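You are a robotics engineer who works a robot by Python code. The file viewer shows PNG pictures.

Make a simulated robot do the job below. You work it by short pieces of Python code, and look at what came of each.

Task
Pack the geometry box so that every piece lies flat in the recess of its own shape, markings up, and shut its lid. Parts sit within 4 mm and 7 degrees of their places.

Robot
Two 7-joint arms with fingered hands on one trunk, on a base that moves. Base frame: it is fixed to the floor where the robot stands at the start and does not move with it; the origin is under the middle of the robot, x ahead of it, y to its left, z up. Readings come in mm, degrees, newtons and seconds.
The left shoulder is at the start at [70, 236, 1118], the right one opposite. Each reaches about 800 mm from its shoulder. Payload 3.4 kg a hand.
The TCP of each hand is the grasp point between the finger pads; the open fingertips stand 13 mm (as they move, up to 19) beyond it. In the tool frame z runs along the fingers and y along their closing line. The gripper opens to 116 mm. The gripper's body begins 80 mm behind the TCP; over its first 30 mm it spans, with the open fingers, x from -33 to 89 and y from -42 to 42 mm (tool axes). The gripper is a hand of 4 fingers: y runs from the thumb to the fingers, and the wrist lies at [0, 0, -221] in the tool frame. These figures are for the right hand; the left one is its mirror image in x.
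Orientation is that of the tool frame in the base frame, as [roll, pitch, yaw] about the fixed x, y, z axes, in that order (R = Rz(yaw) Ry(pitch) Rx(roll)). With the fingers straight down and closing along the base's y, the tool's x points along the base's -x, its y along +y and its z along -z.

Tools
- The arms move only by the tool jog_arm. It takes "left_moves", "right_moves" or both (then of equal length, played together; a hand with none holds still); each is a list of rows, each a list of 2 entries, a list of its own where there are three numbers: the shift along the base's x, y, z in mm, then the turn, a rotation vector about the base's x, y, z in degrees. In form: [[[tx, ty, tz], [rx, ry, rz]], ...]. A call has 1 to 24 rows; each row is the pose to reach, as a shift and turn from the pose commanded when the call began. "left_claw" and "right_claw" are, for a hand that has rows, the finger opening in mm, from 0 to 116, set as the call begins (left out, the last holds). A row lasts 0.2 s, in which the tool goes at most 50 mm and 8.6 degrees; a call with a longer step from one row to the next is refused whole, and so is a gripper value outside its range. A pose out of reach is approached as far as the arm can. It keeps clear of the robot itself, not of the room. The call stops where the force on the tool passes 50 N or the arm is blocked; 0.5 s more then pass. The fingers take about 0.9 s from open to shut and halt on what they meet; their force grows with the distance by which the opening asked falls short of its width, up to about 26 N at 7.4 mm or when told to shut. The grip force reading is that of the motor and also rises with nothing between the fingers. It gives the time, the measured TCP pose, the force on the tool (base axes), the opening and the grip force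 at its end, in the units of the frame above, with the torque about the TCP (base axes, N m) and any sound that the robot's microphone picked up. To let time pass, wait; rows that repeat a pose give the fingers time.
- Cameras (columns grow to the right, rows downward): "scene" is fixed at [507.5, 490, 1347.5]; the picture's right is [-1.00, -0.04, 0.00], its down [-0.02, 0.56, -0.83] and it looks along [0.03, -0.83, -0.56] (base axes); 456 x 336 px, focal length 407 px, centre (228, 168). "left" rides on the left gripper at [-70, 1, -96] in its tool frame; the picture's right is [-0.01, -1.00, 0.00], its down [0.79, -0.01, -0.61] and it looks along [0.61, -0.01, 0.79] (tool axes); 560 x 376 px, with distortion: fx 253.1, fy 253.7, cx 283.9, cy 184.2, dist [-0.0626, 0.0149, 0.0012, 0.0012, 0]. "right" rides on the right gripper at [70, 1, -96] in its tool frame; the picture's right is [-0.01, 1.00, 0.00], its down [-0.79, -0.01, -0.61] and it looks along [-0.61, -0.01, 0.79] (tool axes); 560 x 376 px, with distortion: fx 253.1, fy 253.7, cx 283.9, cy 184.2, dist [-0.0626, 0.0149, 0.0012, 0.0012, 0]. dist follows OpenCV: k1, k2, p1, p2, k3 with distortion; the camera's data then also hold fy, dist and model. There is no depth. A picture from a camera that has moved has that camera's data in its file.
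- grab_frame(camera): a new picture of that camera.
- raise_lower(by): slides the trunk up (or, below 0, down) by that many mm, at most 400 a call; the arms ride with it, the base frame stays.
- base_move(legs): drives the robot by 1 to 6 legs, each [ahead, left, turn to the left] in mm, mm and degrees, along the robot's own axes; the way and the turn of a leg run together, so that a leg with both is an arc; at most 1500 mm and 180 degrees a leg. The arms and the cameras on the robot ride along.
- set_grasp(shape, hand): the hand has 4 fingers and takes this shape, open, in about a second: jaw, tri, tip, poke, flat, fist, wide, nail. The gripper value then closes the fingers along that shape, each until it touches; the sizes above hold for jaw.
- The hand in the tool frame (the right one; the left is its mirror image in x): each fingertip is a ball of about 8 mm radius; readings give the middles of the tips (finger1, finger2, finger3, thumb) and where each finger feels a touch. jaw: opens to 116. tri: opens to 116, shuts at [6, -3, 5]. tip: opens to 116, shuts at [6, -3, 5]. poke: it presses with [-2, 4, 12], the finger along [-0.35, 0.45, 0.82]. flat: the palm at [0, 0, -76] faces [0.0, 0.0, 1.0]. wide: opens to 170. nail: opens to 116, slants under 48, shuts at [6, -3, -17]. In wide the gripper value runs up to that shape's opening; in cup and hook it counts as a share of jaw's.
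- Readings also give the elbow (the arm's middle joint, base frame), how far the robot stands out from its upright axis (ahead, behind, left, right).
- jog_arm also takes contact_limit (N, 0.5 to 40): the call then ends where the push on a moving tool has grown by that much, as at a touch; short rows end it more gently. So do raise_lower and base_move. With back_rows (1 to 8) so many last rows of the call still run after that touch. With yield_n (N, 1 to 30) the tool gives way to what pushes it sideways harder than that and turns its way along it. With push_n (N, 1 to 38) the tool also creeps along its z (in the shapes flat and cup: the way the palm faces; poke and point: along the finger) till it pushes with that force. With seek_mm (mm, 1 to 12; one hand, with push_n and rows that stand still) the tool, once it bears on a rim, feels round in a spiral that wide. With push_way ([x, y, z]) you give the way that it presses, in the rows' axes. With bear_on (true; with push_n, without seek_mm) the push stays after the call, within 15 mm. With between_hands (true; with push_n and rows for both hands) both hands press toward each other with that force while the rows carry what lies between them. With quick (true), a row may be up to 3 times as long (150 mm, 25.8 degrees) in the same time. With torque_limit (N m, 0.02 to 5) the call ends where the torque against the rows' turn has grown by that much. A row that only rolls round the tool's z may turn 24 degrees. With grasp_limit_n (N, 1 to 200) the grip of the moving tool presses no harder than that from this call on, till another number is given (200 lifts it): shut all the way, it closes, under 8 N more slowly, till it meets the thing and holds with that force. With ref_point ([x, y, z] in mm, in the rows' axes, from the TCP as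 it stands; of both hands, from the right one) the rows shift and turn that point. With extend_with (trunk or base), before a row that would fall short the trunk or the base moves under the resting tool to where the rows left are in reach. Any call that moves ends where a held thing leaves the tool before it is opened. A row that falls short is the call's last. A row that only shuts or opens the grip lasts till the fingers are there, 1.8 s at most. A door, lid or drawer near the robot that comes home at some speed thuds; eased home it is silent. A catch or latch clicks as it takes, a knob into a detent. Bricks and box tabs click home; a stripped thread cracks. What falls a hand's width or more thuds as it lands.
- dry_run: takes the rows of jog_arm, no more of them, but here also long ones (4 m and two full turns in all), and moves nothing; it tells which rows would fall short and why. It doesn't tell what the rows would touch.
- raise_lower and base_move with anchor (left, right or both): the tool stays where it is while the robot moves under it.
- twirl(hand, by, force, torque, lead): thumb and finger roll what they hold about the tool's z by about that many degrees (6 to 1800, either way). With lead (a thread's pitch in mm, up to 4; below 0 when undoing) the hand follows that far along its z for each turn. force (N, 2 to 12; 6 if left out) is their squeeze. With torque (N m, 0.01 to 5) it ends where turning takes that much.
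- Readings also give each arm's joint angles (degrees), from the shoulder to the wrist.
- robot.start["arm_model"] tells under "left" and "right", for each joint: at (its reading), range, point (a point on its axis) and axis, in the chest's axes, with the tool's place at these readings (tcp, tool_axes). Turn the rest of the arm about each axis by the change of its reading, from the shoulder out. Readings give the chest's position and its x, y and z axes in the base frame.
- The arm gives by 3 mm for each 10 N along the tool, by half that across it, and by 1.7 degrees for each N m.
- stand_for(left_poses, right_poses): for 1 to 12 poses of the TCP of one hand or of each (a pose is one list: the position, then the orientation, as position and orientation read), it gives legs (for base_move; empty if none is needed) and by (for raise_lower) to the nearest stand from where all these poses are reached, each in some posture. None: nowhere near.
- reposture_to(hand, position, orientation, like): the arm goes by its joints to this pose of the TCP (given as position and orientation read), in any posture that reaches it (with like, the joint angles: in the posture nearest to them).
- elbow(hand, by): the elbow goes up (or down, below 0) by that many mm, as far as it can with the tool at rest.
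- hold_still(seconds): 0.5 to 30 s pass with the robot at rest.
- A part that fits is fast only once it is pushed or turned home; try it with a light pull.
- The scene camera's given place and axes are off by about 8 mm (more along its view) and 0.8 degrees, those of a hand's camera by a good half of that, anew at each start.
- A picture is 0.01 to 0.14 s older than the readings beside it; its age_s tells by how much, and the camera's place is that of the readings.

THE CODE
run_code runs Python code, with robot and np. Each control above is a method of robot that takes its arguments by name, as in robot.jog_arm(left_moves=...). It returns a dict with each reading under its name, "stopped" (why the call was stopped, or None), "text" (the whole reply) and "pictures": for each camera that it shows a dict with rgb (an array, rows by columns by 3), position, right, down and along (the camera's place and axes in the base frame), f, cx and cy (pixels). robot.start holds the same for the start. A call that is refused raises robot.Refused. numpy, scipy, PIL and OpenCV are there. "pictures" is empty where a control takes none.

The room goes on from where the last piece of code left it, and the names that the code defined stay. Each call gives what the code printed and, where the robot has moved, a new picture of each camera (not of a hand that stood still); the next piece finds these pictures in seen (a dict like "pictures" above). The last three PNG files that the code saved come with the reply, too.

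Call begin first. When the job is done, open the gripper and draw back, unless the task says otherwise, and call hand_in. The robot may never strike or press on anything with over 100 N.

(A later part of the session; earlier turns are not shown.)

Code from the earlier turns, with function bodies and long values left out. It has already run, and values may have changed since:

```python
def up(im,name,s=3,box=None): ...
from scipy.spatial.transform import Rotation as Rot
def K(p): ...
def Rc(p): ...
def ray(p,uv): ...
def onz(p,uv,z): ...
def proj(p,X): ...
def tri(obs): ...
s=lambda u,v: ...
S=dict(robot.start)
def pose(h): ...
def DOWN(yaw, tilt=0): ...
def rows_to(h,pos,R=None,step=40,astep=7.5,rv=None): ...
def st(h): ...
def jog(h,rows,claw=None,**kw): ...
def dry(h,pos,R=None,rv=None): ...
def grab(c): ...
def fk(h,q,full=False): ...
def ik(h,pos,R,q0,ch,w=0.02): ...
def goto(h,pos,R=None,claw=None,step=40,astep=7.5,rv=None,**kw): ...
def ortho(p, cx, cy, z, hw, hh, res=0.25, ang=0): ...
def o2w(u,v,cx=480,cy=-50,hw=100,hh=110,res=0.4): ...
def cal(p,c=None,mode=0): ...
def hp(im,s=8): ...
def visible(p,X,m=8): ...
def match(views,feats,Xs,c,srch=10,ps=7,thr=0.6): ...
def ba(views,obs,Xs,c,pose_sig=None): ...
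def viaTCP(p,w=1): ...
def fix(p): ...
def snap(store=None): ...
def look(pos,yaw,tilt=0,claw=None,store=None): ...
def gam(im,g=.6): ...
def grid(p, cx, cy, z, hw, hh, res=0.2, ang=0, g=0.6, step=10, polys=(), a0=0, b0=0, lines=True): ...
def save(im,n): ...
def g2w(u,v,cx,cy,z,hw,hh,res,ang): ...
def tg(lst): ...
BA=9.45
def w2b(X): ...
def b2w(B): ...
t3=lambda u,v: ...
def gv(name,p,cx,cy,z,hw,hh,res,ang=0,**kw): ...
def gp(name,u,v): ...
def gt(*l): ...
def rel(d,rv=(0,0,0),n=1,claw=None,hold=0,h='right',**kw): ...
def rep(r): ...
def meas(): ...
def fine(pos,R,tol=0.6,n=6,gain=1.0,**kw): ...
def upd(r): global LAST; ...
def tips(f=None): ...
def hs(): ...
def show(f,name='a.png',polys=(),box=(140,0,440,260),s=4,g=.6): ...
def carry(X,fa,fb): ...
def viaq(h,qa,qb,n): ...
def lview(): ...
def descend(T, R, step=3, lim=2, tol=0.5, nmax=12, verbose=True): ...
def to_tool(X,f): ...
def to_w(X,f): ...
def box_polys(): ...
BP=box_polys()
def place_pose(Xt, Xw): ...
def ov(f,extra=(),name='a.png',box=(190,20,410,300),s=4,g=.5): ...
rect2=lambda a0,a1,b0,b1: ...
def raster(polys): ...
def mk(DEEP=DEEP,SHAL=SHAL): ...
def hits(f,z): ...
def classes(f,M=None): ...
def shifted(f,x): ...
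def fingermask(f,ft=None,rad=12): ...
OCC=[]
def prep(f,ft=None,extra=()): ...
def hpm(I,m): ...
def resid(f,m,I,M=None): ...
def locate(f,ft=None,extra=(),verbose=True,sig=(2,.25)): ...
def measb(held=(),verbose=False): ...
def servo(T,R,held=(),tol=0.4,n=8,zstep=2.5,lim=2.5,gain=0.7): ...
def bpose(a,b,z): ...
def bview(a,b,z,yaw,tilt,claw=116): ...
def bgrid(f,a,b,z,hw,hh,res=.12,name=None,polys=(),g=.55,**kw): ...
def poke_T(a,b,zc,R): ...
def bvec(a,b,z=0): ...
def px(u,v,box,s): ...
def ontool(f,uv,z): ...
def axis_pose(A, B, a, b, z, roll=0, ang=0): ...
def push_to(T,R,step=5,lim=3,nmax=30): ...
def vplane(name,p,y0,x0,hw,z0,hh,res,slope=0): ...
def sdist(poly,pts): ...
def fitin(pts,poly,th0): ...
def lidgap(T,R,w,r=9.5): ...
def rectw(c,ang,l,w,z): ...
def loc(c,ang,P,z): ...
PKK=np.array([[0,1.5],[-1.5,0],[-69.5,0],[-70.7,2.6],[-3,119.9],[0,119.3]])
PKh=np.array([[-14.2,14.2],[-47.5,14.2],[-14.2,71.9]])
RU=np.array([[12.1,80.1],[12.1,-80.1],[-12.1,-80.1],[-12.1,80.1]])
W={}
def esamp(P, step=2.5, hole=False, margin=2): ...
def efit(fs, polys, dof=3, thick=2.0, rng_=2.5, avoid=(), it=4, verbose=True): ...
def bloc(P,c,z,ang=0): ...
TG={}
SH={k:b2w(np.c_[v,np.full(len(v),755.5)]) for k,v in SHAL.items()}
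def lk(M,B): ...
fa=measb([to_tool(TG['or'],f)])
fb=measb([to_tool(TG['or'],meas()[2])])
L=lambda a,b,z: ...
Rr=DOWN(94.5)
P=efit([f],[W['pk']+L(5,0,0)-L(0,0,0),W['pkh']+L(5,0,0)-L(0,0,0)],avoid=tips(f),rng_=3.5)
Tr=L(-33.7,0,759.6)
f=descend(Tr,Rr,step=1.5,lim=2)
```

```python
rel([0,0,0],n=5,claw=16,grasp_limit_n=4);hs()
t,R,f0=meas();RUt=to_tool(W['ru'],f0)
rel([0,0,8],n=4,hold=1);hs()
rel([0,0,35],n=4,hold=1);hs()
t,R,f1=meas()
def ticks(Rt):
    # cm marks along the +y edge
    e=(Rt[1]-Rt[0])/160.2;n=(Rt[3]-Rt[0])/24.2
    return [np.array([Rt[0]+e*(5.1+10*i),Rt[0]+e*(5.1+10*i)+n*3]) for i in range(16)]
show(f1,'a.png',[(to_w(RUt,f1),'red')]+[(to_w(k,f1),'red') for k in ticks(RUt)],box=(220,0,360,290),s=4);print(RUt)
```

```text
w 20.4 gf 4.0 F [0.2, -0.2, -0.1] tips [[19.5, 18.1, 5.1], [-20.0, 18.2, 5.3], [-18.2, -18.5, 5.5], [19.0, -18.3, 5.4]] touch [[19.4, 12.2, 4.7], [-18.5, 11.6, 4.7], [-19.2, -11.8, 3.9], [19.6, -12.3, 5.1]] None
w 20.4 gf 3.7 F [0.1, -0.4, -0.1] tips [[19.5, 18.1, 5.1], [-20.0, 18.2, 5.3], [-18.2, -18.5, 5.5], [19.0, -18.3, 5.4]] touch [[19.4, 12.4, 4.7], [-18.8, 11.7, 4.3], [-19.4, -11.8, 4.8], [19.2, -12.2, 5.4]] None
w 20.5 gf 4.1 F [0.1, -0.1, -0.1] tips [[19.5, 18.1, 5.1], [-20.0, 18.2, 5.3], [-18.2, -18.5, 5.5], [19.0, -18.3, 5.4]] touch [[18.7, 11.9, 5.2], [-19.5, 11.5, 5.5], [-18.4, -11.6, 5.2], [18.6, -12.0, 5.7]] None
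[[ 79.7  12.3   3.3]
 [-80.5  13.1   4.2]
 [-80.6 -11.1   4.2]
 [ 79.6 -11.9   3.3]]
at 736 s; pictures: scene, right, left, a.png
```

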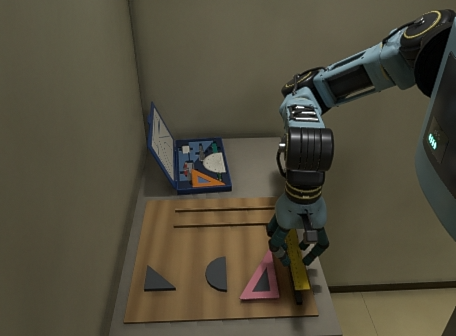

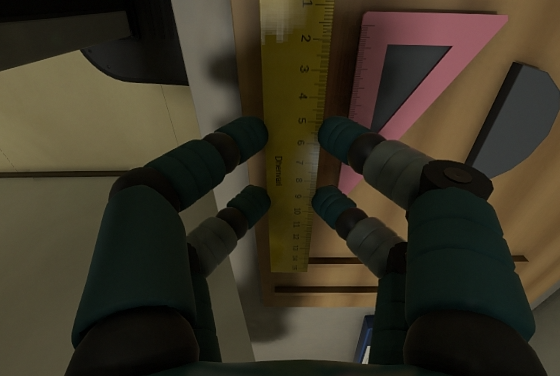

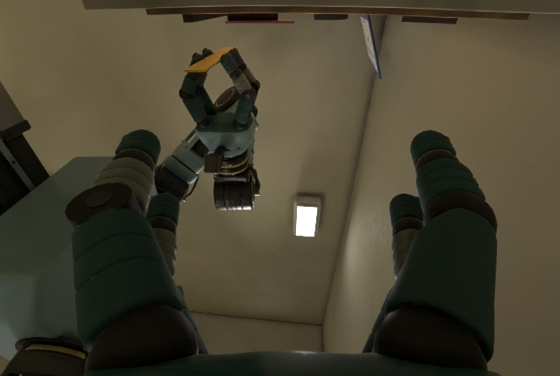

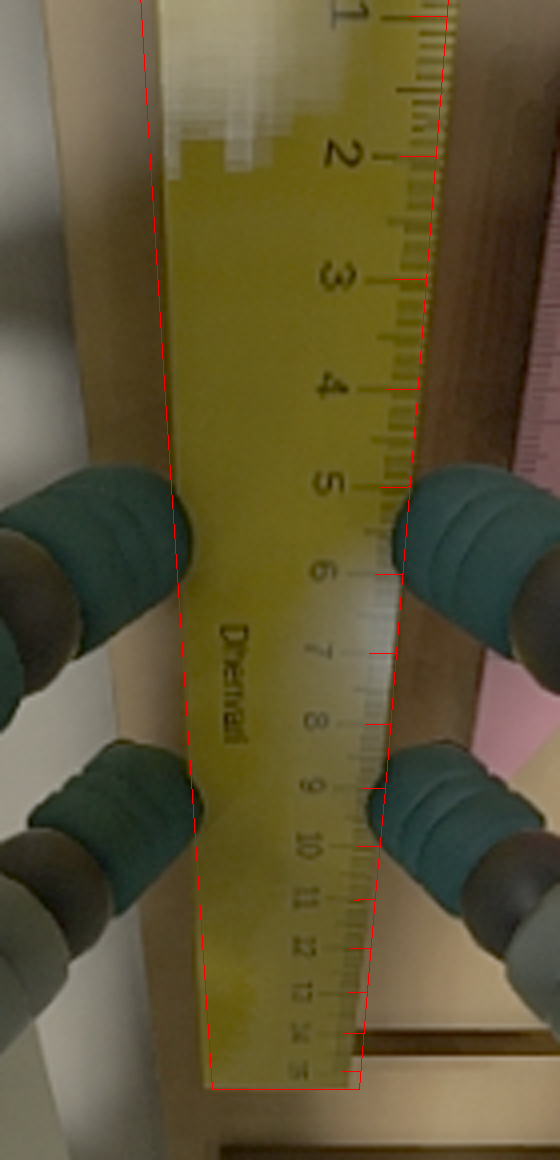

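```python
P=efit([f1],[to_w(RUt,f1)],avoid=tips(f1));R2=to_tool(P[0],f1);R2[:,0]+=RUt[:,0].mean()-R2[:,0].mean();print(R2)
show(f1,'a.png',[(to_w(R2,f1),'red')]+[(to_w(k,f1),'red') for k in ticks(R2)],box=(220,0,360,290),s=4)
TG['ru']=bloc(RU,(49.6,-0.9),754.3)
def rupose(Rt,roll,zball=765.3,a=49.45,b=-0.9):
    X=bloc(RU,(a,b),770);c=X.mean(0);X=c+Rot.from_rotvec(bvec(0,1)*-roll,degrees=True).apply(X-c)
    T,R=place_pose(Rt,X);T[2]+=zball-(T+R.apply([0,-18.4,5.2]))[2];return T,R
for roll in (8,10,12,14,16):
    T,R=rupose(R2,roll);print(roll,w2b(T),round(lidgap(T,R,20.5),1),round(lidgap(T,R,28),1),w2b(T+R.apply(R2))[[0,3]].ravel())
```

```text
efit [-0.26, 1.28, -1.29] 92 med 0.33
  efit [-0.14, 0.3, 0.15] 91 med 0.43
  efit [0.03, -0.13, -0.03] 86 med 0.42
  efit [-0.01, 0.0, 0.0] 87 med 0.38
[[ 79.4  13.7   3.3]
 [-80.8  11.2   4.2]
 [-80.4 -13.    4.2]
 [ 79.8 -10.5   3.3]]
8 [ 48.6  -0.4 773. ] -1.1 -2.4 [ 61.4  79.2 771.   37.5  79.2 767.7]
10 [ 48.4  -0.4 773.6] 1.3 -0.0 [ 61.4  79.2 772.1  37.5  79.2 767.9]
12 [ 48.3  -0.4 774.2] 3.7 2.4 [ 61.3  79.2 773.1  37.6  79.2 768.1]
14 [ 48.2  -0.4 774.8] 6.0 4.8 [ 61.2  79.2 774.2  37.7  79.2 768.3]
16 [ 48.1  -0.4 775.3] 8.4 7.2 [ 61.1  79.2 775.2  37.8  79.2 768.5]
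at 736 s; pictures: a.png
```

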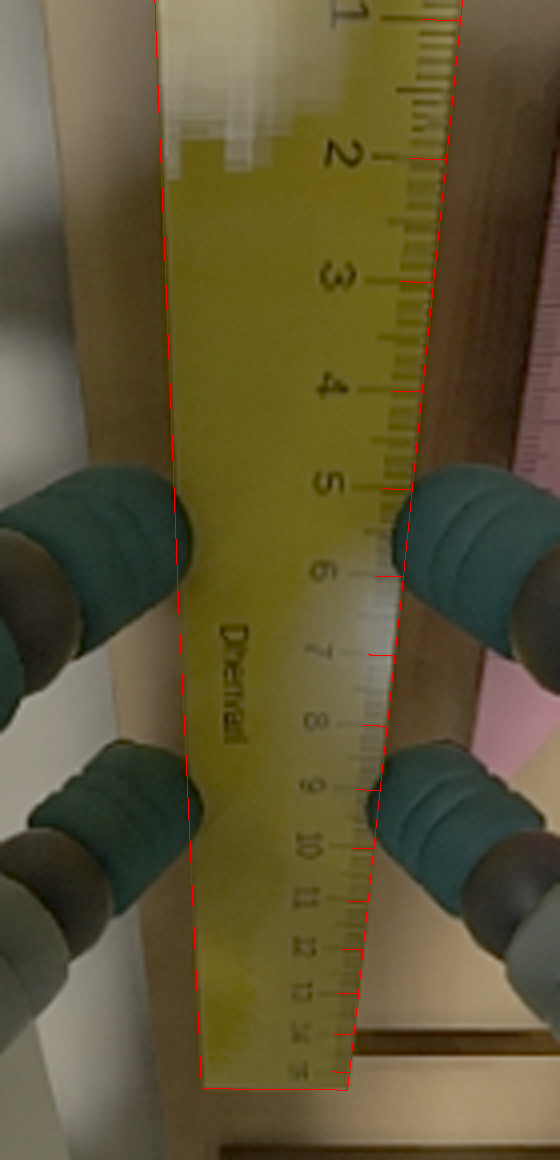

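```python
RUt=R2+[0.1,0,0]
Tq,Rq=rupose(RUt,13,zball=766)
goto('right',np.array([540,-260,825]),Rq,step=25,astep=4)
goto('right',Tq+bvec(-6,0,32),Rq,step=20,astep=4)
hs()
f=measb([RUt],True);print(w2b(f['T'])-w2b(Tq))
P=efit([f],[to_w(RUt,f)],avoid=tips(f));print(to_tool(P[0],f))
show(f,'a.png',[(to_w(RUt,f),'red')]+[(v,'cyan') for v in SH.values()],box=(170,0,430,290),s=4);
```

```text
w 20.5 gf 4.0 F [0.0, 0.7, -0.7] tips [[19.5, 18.1, 5.1], [-20.0, 18.2, 5.3], [-18.2, -18.5, 5.5], [19.0, -17.9, 3.8]] touch [[19.0, 12.4, 4.8], [-18.4, 11.9, 5.1], [-18.6, -11.8, 5.2], [20.3, -12.0, 5.4]] None
locate [-1.2  0.9 -0.3  0.   0.   0. ] rms 0.1 n 8642
[-7.5  1.5 30.9]
  efit [0.34, -0.69, 0.01] 92 med 0.27
  efit [-0.01, -0.02, -0.01] 92 med 0.26
  efit [-0.0, 0.03, 0.02] 92 med 0.29
  efit [-0.0, -0.0, 0.0] 92 med 0.29
[[ 78.8  13.9   3.3]
 [-81.4  11.5   4.2]
 [-81.  -12.7   4.2]
 [ 79.2 -10.3   3.3]]
at 742 s; pictures: scene, right, a.png
```

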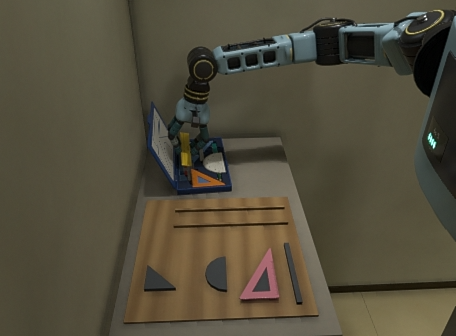

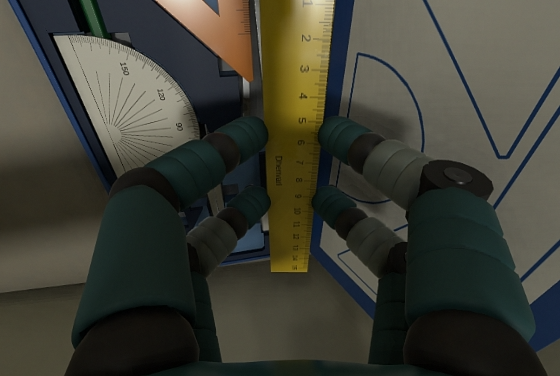

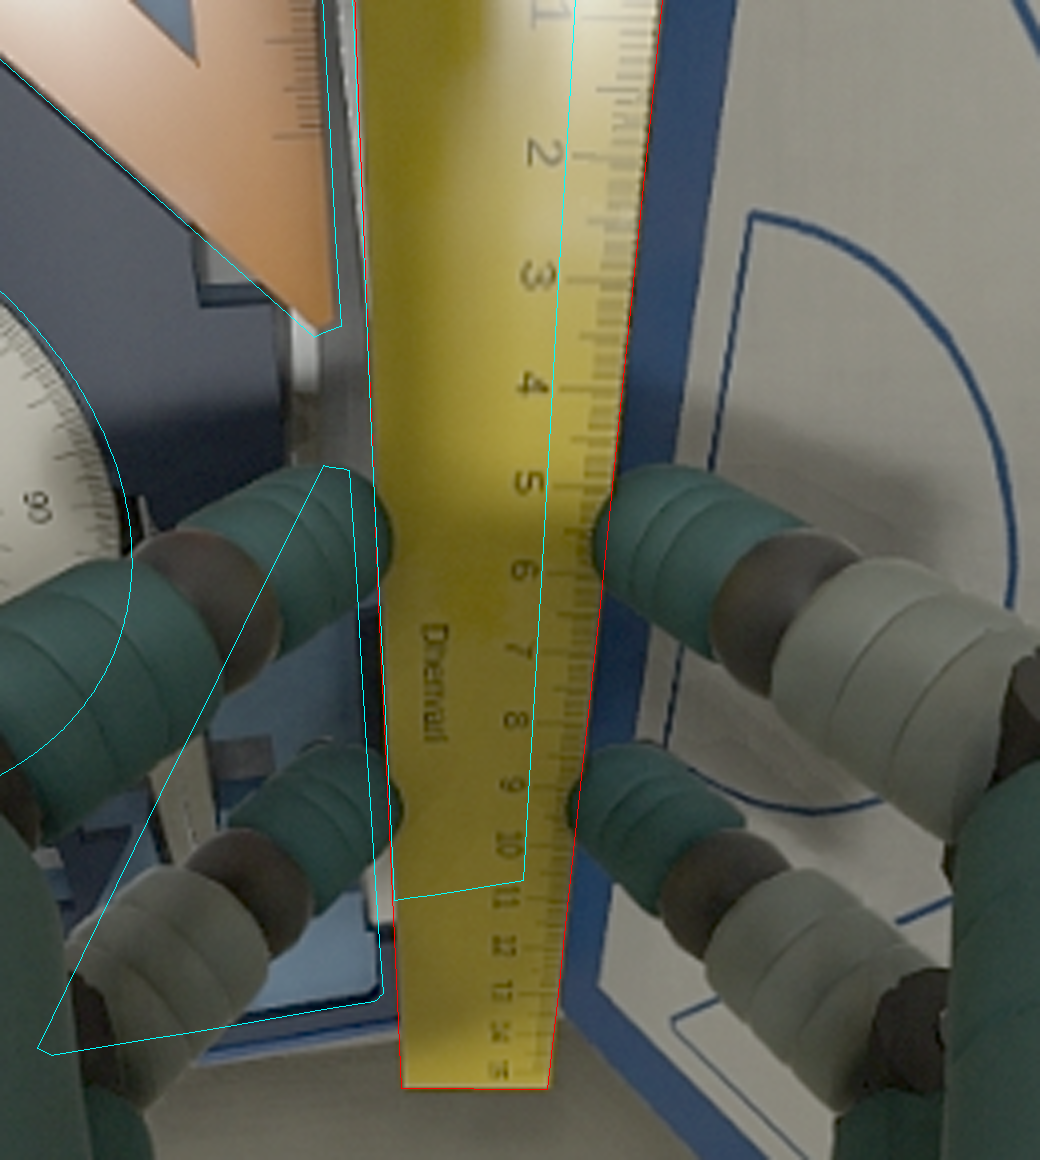

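```python
RUt=RUt+[0,0.15,0]
Tq,Rq=rupose(RUt,13,zball=766)
rel(Tq+bvec(-2,0,14)-f['T'],(Rq*f['R'].inv()).as_rotvec(degrees=True),n=4,hold=1,contact_limit=3);print(S['stopped'])
f=servo(Tq+[0,0,8],Rq,[RUt],n=2)
f=measb([RUt],True)
f=servo(Tq,Rq,[RUt],zstep=3,lim=2)
f=measb([RUt],True)
hs()
print(w2b(to_w(RUt,f)),w2b(tips(f)))
show(f,'a.png',[(to_w(RUt,f),'red')]+[(v,'cyan') for v in SH.values()]+[(BP[k],'yellow') for k in('divider','compass')],box=(140,0,430,290),s=4);
```

```text
None
  err [-2.2 -0.6  6.7] [0.1 0.1 0.2]
  err [-1.4 -1.1  4.2] [0.  0.1 0.3]
  err [-0.1 -0.7  1.7] [0.  0.1 0.3]
locate [-1.3  0.7 -0.5  0.   0.   0. ] rms 0.115 n 11160
  err [-0.1 -0.7  9.7] [0.  0.1 0.3]
  err [-0.  -0.3  6. ] [ 0.  -0.4 -0.4]
  err [0.1 0.4 2.5] [0.1 0.1 0.3]
  err [ 0.1 -0.   0.6] [-0.3 -0.2 -0.2]
locate [-0.6 -0.4 -0.6 -0.  -0.   0.1] rms 0.114 n 12228
w 21.3 gf 4.1 F [-0.3, 0.2, 0.3] tips [[18.8, 17.1, 3.6], [-18.8, 17.8, 4.0], [-18.9, -19.2, 5.4], [19.3, -17.3, 5.3]] touch [[18.9, 11.5, 4.4], [-18.8, 12.2, 5.9], [-19.0, -12.1, 5.2], [18.5, -12.7, 4.5]] None
[[ 61.6  79.1 774.5]
 [ 61.1 -81.1 775.4]
 [ 37.5 -81.  769.9]
 [ 38.   79.2 769.1]] [[ 65.5  18.4 775.8]
 [ 66.6 -19.2 776.2]
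 [ 30.9 -19.8 766.4]
 [ 32.3  18.4 766.4]]
at 747 s; pictures: scene, right, left, a.png
```

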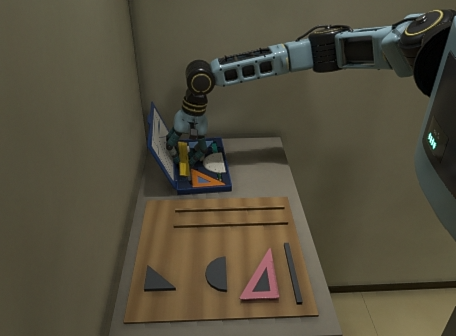

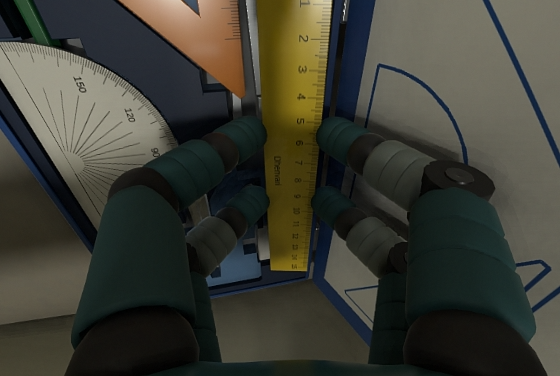

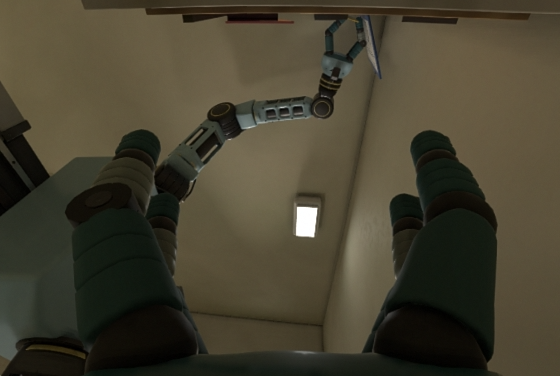

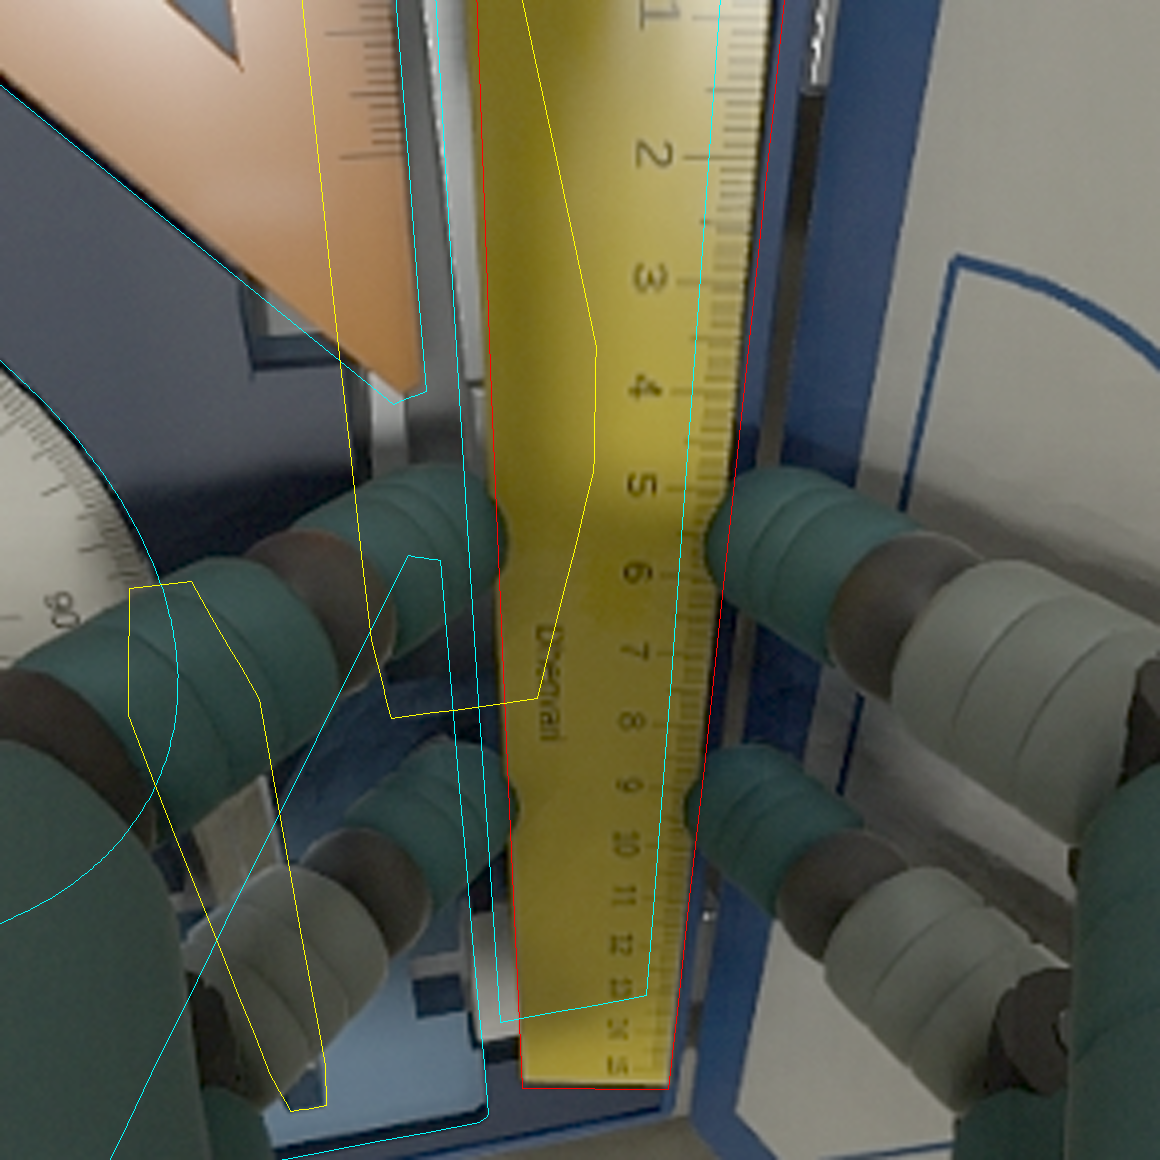

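```python
P=efit([f],[to_w(RUt,f)],avoid=tips(f));R2=to_tool(P[0],f);R2[:,0]+=RUt[:,0].mean()-R2[:,0].mean();print(R2,w2b(to_w(R2,f)))
# cross-check the camera pose with the placed protractor
Pp=efit([f],[TG['pr']],avoid=tips(f),it=2);Pq=efit([fb],[TG['or'],TG['orh']],it=3);Pq2=efit([f],Pq,avoid=tips(f),it=2)
show(f,'a.png',[(to_w(R2,f),'red')]+[(to_w(k,f),'red') for k in ticks(R2)]+[(TG['pr'],'red')]+[(p,'red') for p in Pq]+[(v,'cyan') for v in SH.values()],box=(60,0,360,290),s=4);
```

```text
efit [-0.57, 0.45, 0.13] 91 med 0.26
  efit [-0.01, 0.01, 0.01] 90 med 0.21
  efit [0.0, -0.03, 0.02] 89 med 0.23
  efit [0.0, -0.0, -0.0] 89 med 0.23
[[ 79.6  13.1   3.2]
 [-80.6  11.1   4.2]
 [-80.3 -13.1   4.2]
 [ 79.9 -11.1   3.3]] [[ 60.9  79.1 774.4]
 [ 60.8 -81.1 775.4]
 [ 37.2 -81.1 769.9]
 [ 37.3  79.1 768.9]]
  efit [-0.66, 0.08, -0.27] 55 med 0.09
  efit [0.0, -0.03, 0.01] 52 med 0.08
  efit [-0.1, -0.67, 0.22] 144 med 0.62
  efit [0.01, 0.02, 0.07] 144 med 0.64
  efit [-0.16, 0.01, 0.12] 136 med 0.54
  efit [1.64, -1.52, -0.13] 32 med 0.11
  efit [-0.04, 0.02, 0.01] 36 med 0.11
at 747 s; pictures: a.png
```

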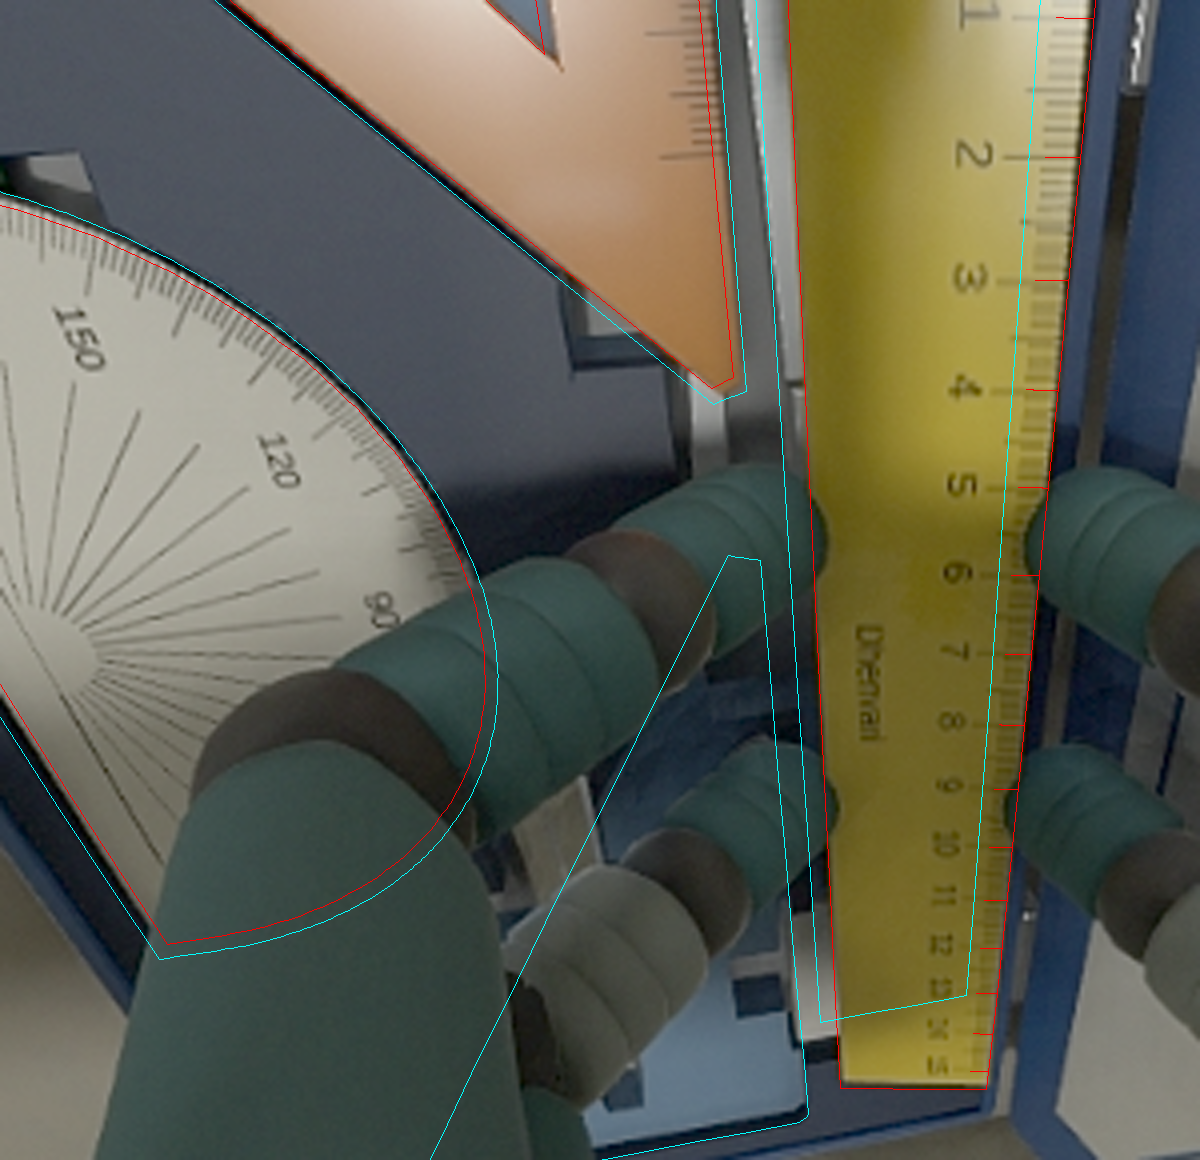

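```python
ims=[bgrid(p,15,55,754.3,32,25,res=.1,polys=[(TG['or'],'red'),(TG['orh'],'red')]) for p in (fa,fb,f)]
save(np.vstack(ims),'a.png')
for p in (fa,fb,f):print(w2b(p['position']))
```

```text
[-43.7 128.3 864.7]
[-42.8 127.8 894.7]
[ 24.5  66.8 865. ]
at 747 s; pictures: a.png
```

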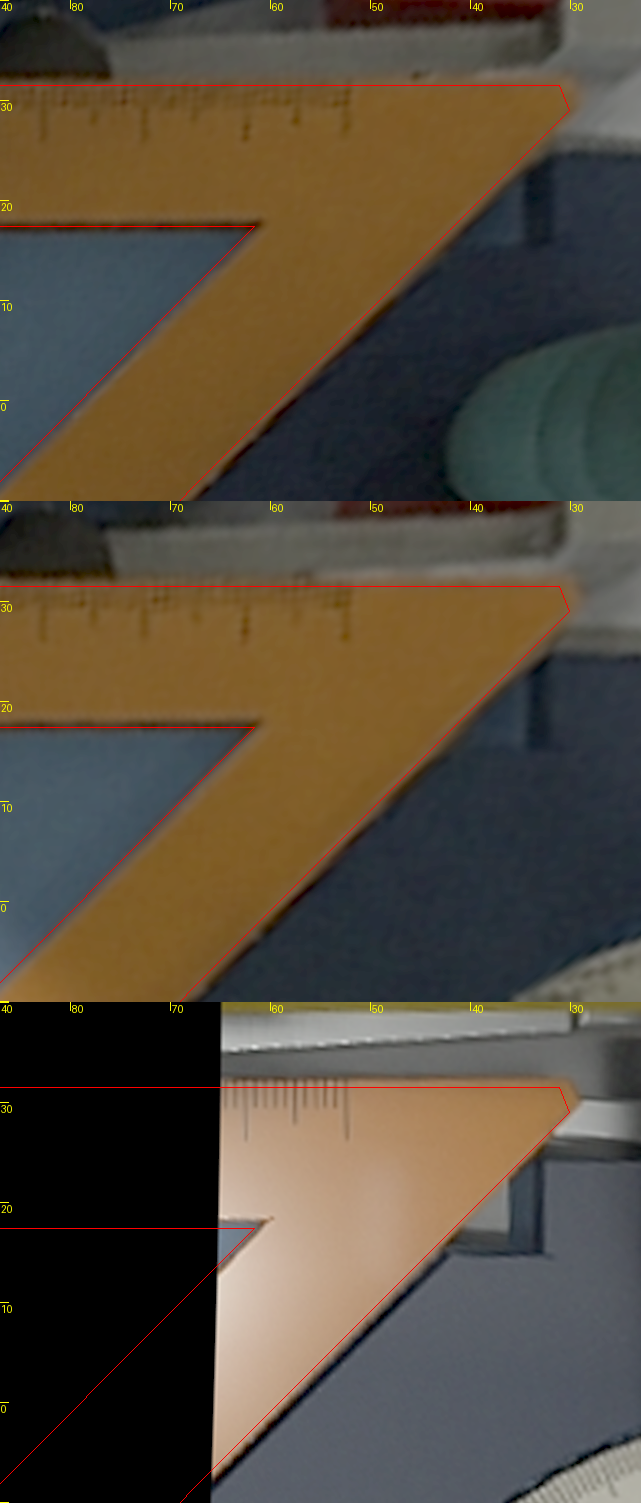

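```python
print(lidgap(f['T'],f['R'],30))
rel([0,0,0],n=3,claw=29.5);hs()
fa=measb([to_tool(TG['ru'],f)])
rel(bvec(-14,0,30),n=3,hold=1)
fb=bview(15,12,830,90+BA,0,claw=60)
show(fa,'a.png',[(TG['ru'],'red')]+[(v,'cyan') for v in SH.values()],box=(200,0,380,290),s=4);
save(bgrid(fb,45,0,754.3,95,28,res=.14,polys=[(TG['ru'],'red')]),'b.png')
```

```text
3.9669322234468964
w 28.2 gf 0.1 F [-1.2, 1.0, -0.5] tips [[18.7, 22.0, 4.8], [-19.3, 21.9, 5.0], [-18.9, -23.4, 4.9], [18.9, -22.8, 5.0]] touch None None
at 750 s; pictures: scene, right, left, a.png, b.png
```

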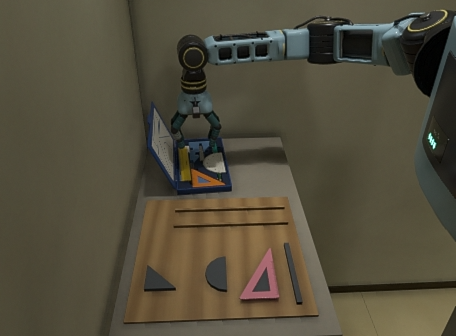

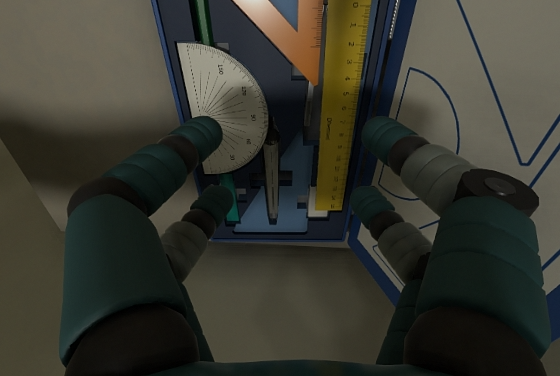

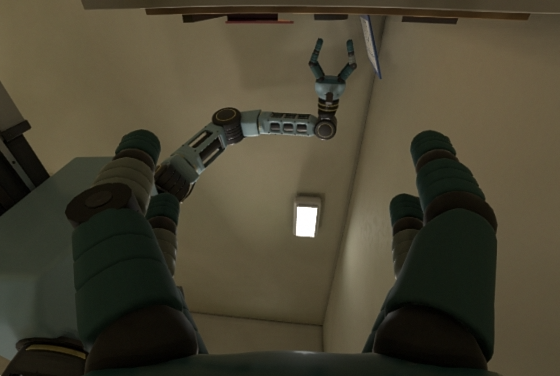

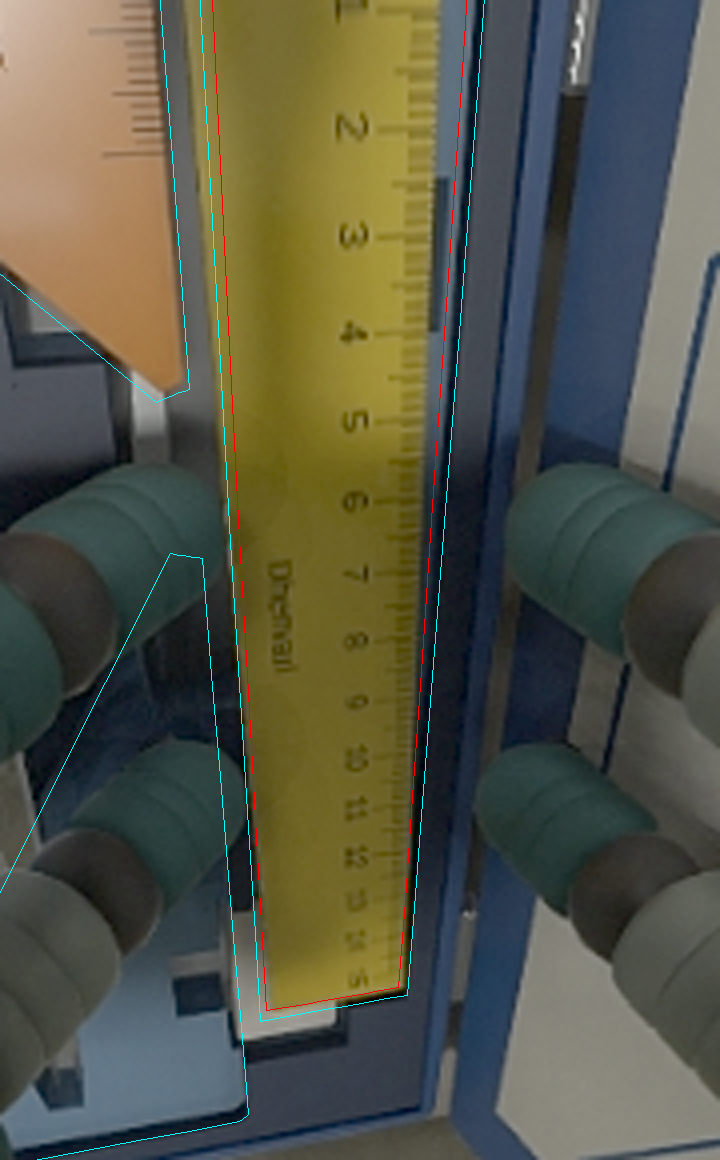

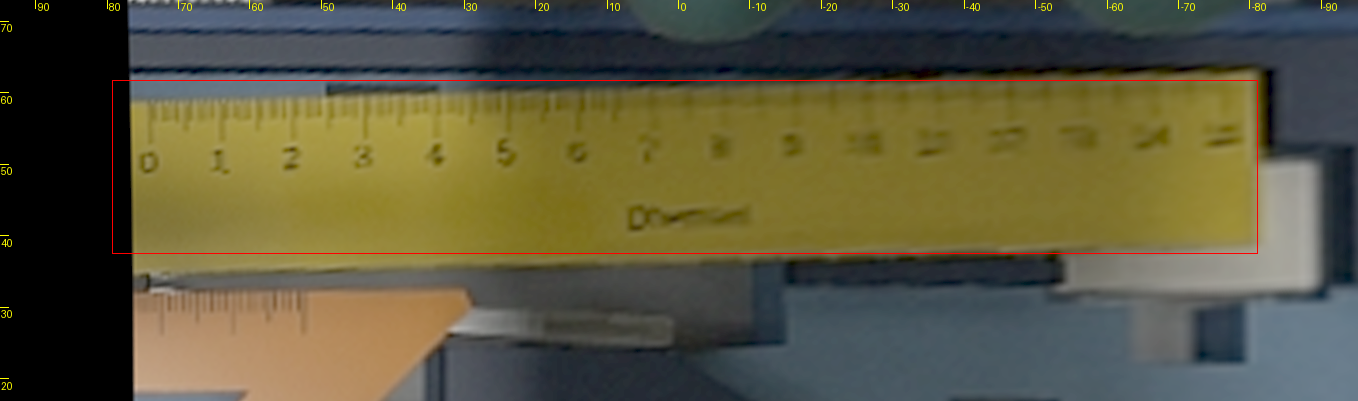

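```python
OCC.append(bloc(RU,(48.5,-0.9),754.3,1.6))
ex=np.array([.5,.866]);ey=np.array([.866,-.5])
PKt=[np.c_[p@ex-7.16,p@ey+38.3,np.full(len(p),3.8)] for p in (PKK,PKh)]
Tk,Rk=place_pose(PKt[0],W['pk']);print(Tk,Rk.as_euler('xyz',degrees=True))
goto('right',np.array([540,-230,840]),DOWN(160),claw=64)
goto('right',Tk+[10,-20,60],DOWN(220))
goto('right',Tk+[0,0,18],Rk,step=20)
f=fine(Tk+[0,0,14],Rk,gain=.8,n=3)
hs();print(S['right_joint angles'])
P=efit([f],[W['pk'],W['pkh']],avoid=tips(f))
show(f,'a.png',[(W[k],'cyan') for k in('pk','pkh')]+[(p,'red') for p in P],box=(150,0,430,260),s=4);
```

```text
[472.3  -6.3 759.7] [-180.     0.  -115.4]
fine 2 err [-0.2  0.1 -0.2] [ 0.2 -0.1  0.1] F [0.1, 0.1, -0.3] 
w 63.2 gf 0.0 F [0.1, 0.1, -0.3] tips [[18.8, 39.1, 4.6], [-20.0, 40.2, 5.2], [-19.6, -38.3, 4.9], [19.4, -40.3, 4.7]] touch None None
[62.0, 27.9, -87.9, 112.6, 62.7, -89.0, -70.3]
  efit [-0.65, 1.58, -0.07] 158 med 0.1
  efit [0.02, 0.04, -0.01] 160 med 0.14
  efit [0.01, 0.0, 0.01] 159 med 0.16
  efit [-0.0, 0.0, 0.0] 159 med 0.16
at 758 s; pictures: scene, right, a.png
```

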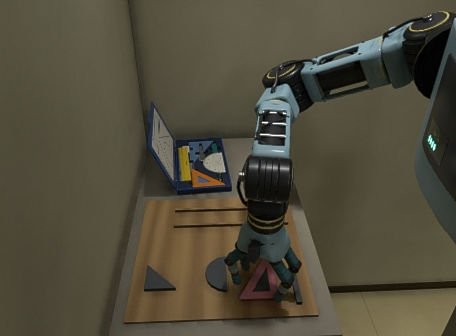

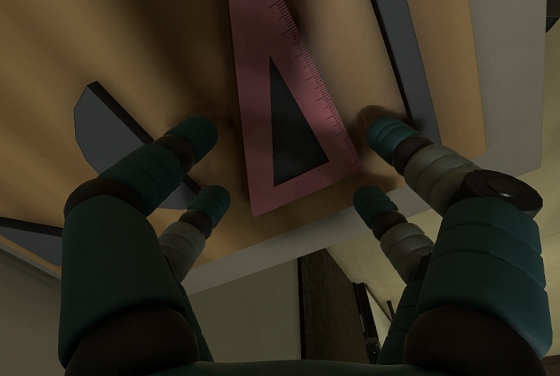

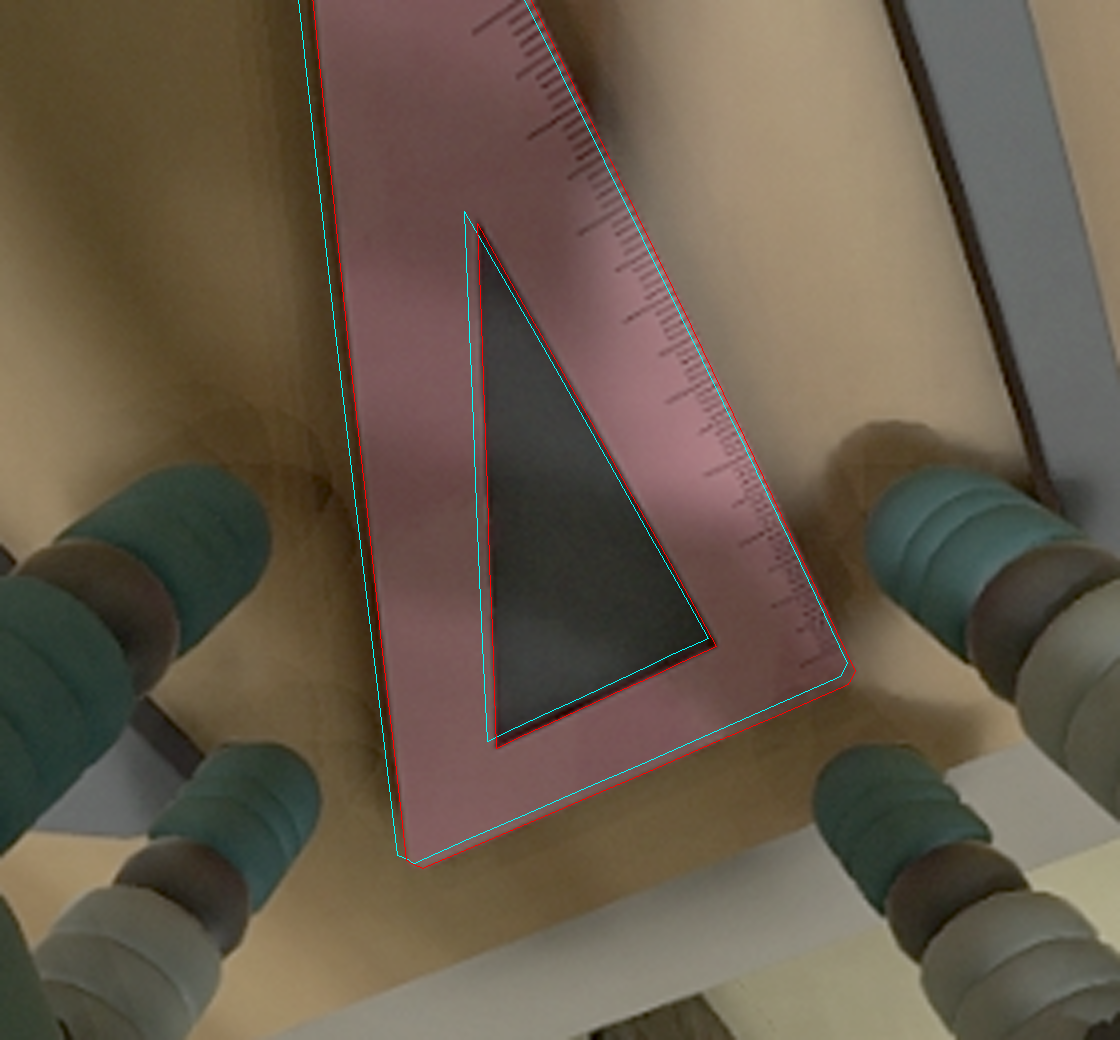

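```python
W['pk'],W['pkh']=P
Tk,Rk=place_pose(PKt[0],W['pk'])
f=descend(Tk+[0,0,4],Rk,step=3)
f=fine(Tk+[0,0,3],Rk,gain=.6,tol=.6,n=3,contact_limit=2)
f=descend(Tk,Rk,step=1.5,lim=2)
hs();print(tips(f))
P=efit([f],[W['pk'],W['pkh']],avoid=tips(f),dof=4,it=3)
print(to_tool(P[0],f)-PKt[0])
show(f,'a.png',[(W['pk'],'cyan')]+[(p,'red') for p in P],box=(150,0,430,260),s=4);
```

```text
descend 3 err [-0.1 -1.   0.2] None [-0.3, 0.6, -0.7] None
fine 3 err [0.4 0.7 1.3] [-0.1  0.3  0.2] F [-0.2, 0.2, 0.4] 
descend 3 err [-0.6 -0.2  0.3] stopped in row 2 (right hand): the force on the tool changed by as much as was asked; the commanded pose now lies on the row's line, as far along as the tool got [0.7, -0.2, 1.6] [None, [-22.4, 44.1, 12.4], [-20.5, -44.0, 13.3], None]
w 63.5 gf 0.0 F [0.7, -0.2, 1.6] tips [[18.8, 39.1, 4.6], [-20.0, 40.2, 5.2], [-19.0, -40.6, 5.4], [19.4, -40.3, 4.7]] touch [None, [-22.4, 44.1, 12.4], [-20.5, -44.0, 13.3], None] stopped in row 2 (right hand): the force on the tool changed by as much as was asked; the commanded pose now lies on the row's line, as far along as the tool got
[[427.7  -5.1 755.4]
 [443.4  30.4 754.6]
 [515.9  -5.3 754.5]
 [499.1 -39.8 755.4]]
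  efit [-0.42, -0.31, -0.0, 0.84] 159 med 0.11
  efit [-0.0, -0.02, 0.01, 0.01] 159 med 0.13
  efit [0.0, -0.01, 0.01, 0.0] 158 med 0.15
[[ 0.1 -0.2 -0.6]
 [ 0.1 -0.2 -0.7]
 [-0.  -0.1 -0.7]
 [-0.  -0.1 -0.7]
 [-0.  -0.4 -0.2]
 [-0.  -0.4 -0.2]]
at 765 s; pictures: scene, right, left, a.png
```

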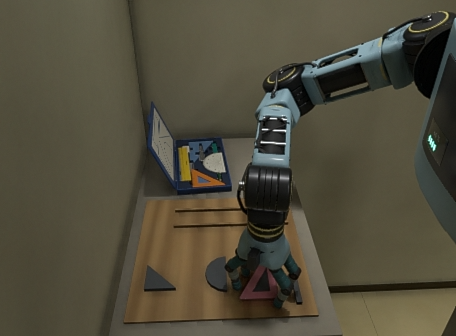

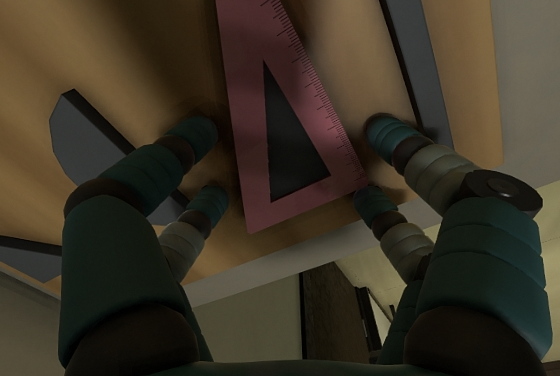

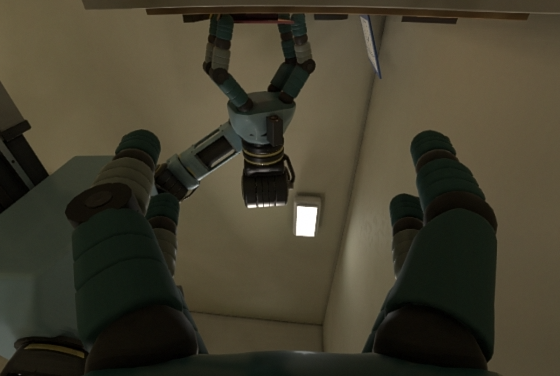

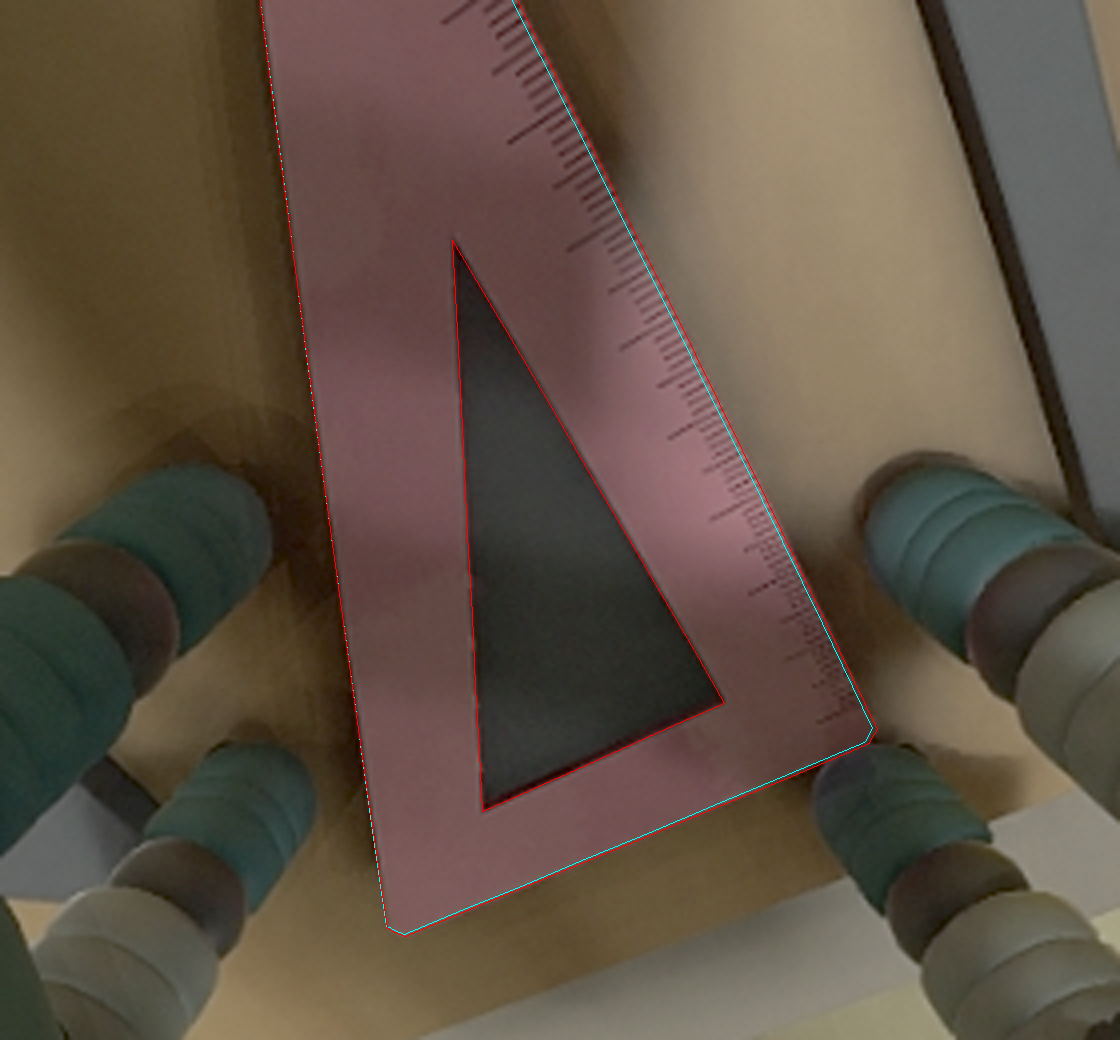

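```python
Pk=P
rel([0,0,0.8],n=1,hold=1);t,R,f=meas();print(to_tool(Pk[0],f)-PKt[0]);hs()
rel([0,0,0],n=6,claw=39,grasp_limit_n=4);hs()
t,R,f0=meas()
P=efit([f0],Pk,avoid=tips(f0),verbose=False);PKt1=[to_tool(p,f0) for p in P]
rel([0,0,8],n=4,hold=1);hs()
t,R,f1=meas()
P=efit([f1],[to_w(p,f1) for p in PKt1],avoid=tips(f1),dof=6);print(PKt1[0],to_tool(P[0],f1))
show(f1,'a.png',[(to_w(p,f1),'red') for p in PKt1],box=(150,0,430,260),s=4);
```

```text
[[ 0.7  0.3 -0.9]
 [ 0.7  0.3 -0.9]
 [ 0.5  0.4 -1. ]
 [ 0.5  0.4 -1. ]
 [ 0.5  0.  -0.4]
 [ 0.6  0.  -0.4]]
w 64.1 gf 0.2 F [-0.2, 0.2, 0.6] tips [[18.8, 39.1, 4.6], [-20.0, 40.2, 5.2], [-19.2, -41.1, 5.1], [19.4, -40.3, 4.7]] touch None None
w 45.2 gf 4.6 F [0.6, -1.1, 1.1] tips [[19.4, 31.0, 5.2], [-19.4, 28.5, 5.8], [-19.3, -30.7, 4.6], [18.6, -31.2, 4.2]] touch [[15.8, 26.7, 4.8], [-12.7, 25.6, 5.2], [-18.0, -24.4, 4.6], [19.3, -24.0, 3.6]] None
w 45.2 gf 3.8 F [0.0, -0.6, -0.6] tips [[19.4, 31.0, 5.2], [-19.4, 28.5, 5.8], [-19.3, -30.7, 4.6], [18.6, -31.2, 4.2]] touch [[16.1, 26.4, 5.1], [-13.4, 26.3, 4.9], [-17.9, -23.3, 4.8], [18.5, -24.3, 3.9]] None
  efit [0.06, -0.35, 0.25, -1.17, 1.0, -0.15] 126 med 0.13
  efit [0.01, 0.02, -0.01, -0.01, -0.0, 0.01] 127 med 0.15
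  efit [0.0, -0.09, 0.05, -0.07, 0.22, 0.15] 127 med 0.15
  efit [-0.01, -0.01, -0.02, 0.04, -0.04, -0.02] 126 med 0.15
[[ -5.   37.9   2.9]
 [ -7.   37.4   2.9]
 [-41.3 -21.3   2.8]
 [-39.7 -23.7   2.8]
 [ 95.8 -24.4   3.4]
 [ 96.8 -21.5   3.4]] [[ -4.4  37.8   3.3]
 [ -6.4  37.2   3.3]
 [-41.  -21.3   3.1]
 [-39.4 -23.7   3.1]
 [ 96.  -25.    6.3]
 [ 97.  -22.1   6.3]]
at 769 s; pictures: scene, right, left, a.png
```

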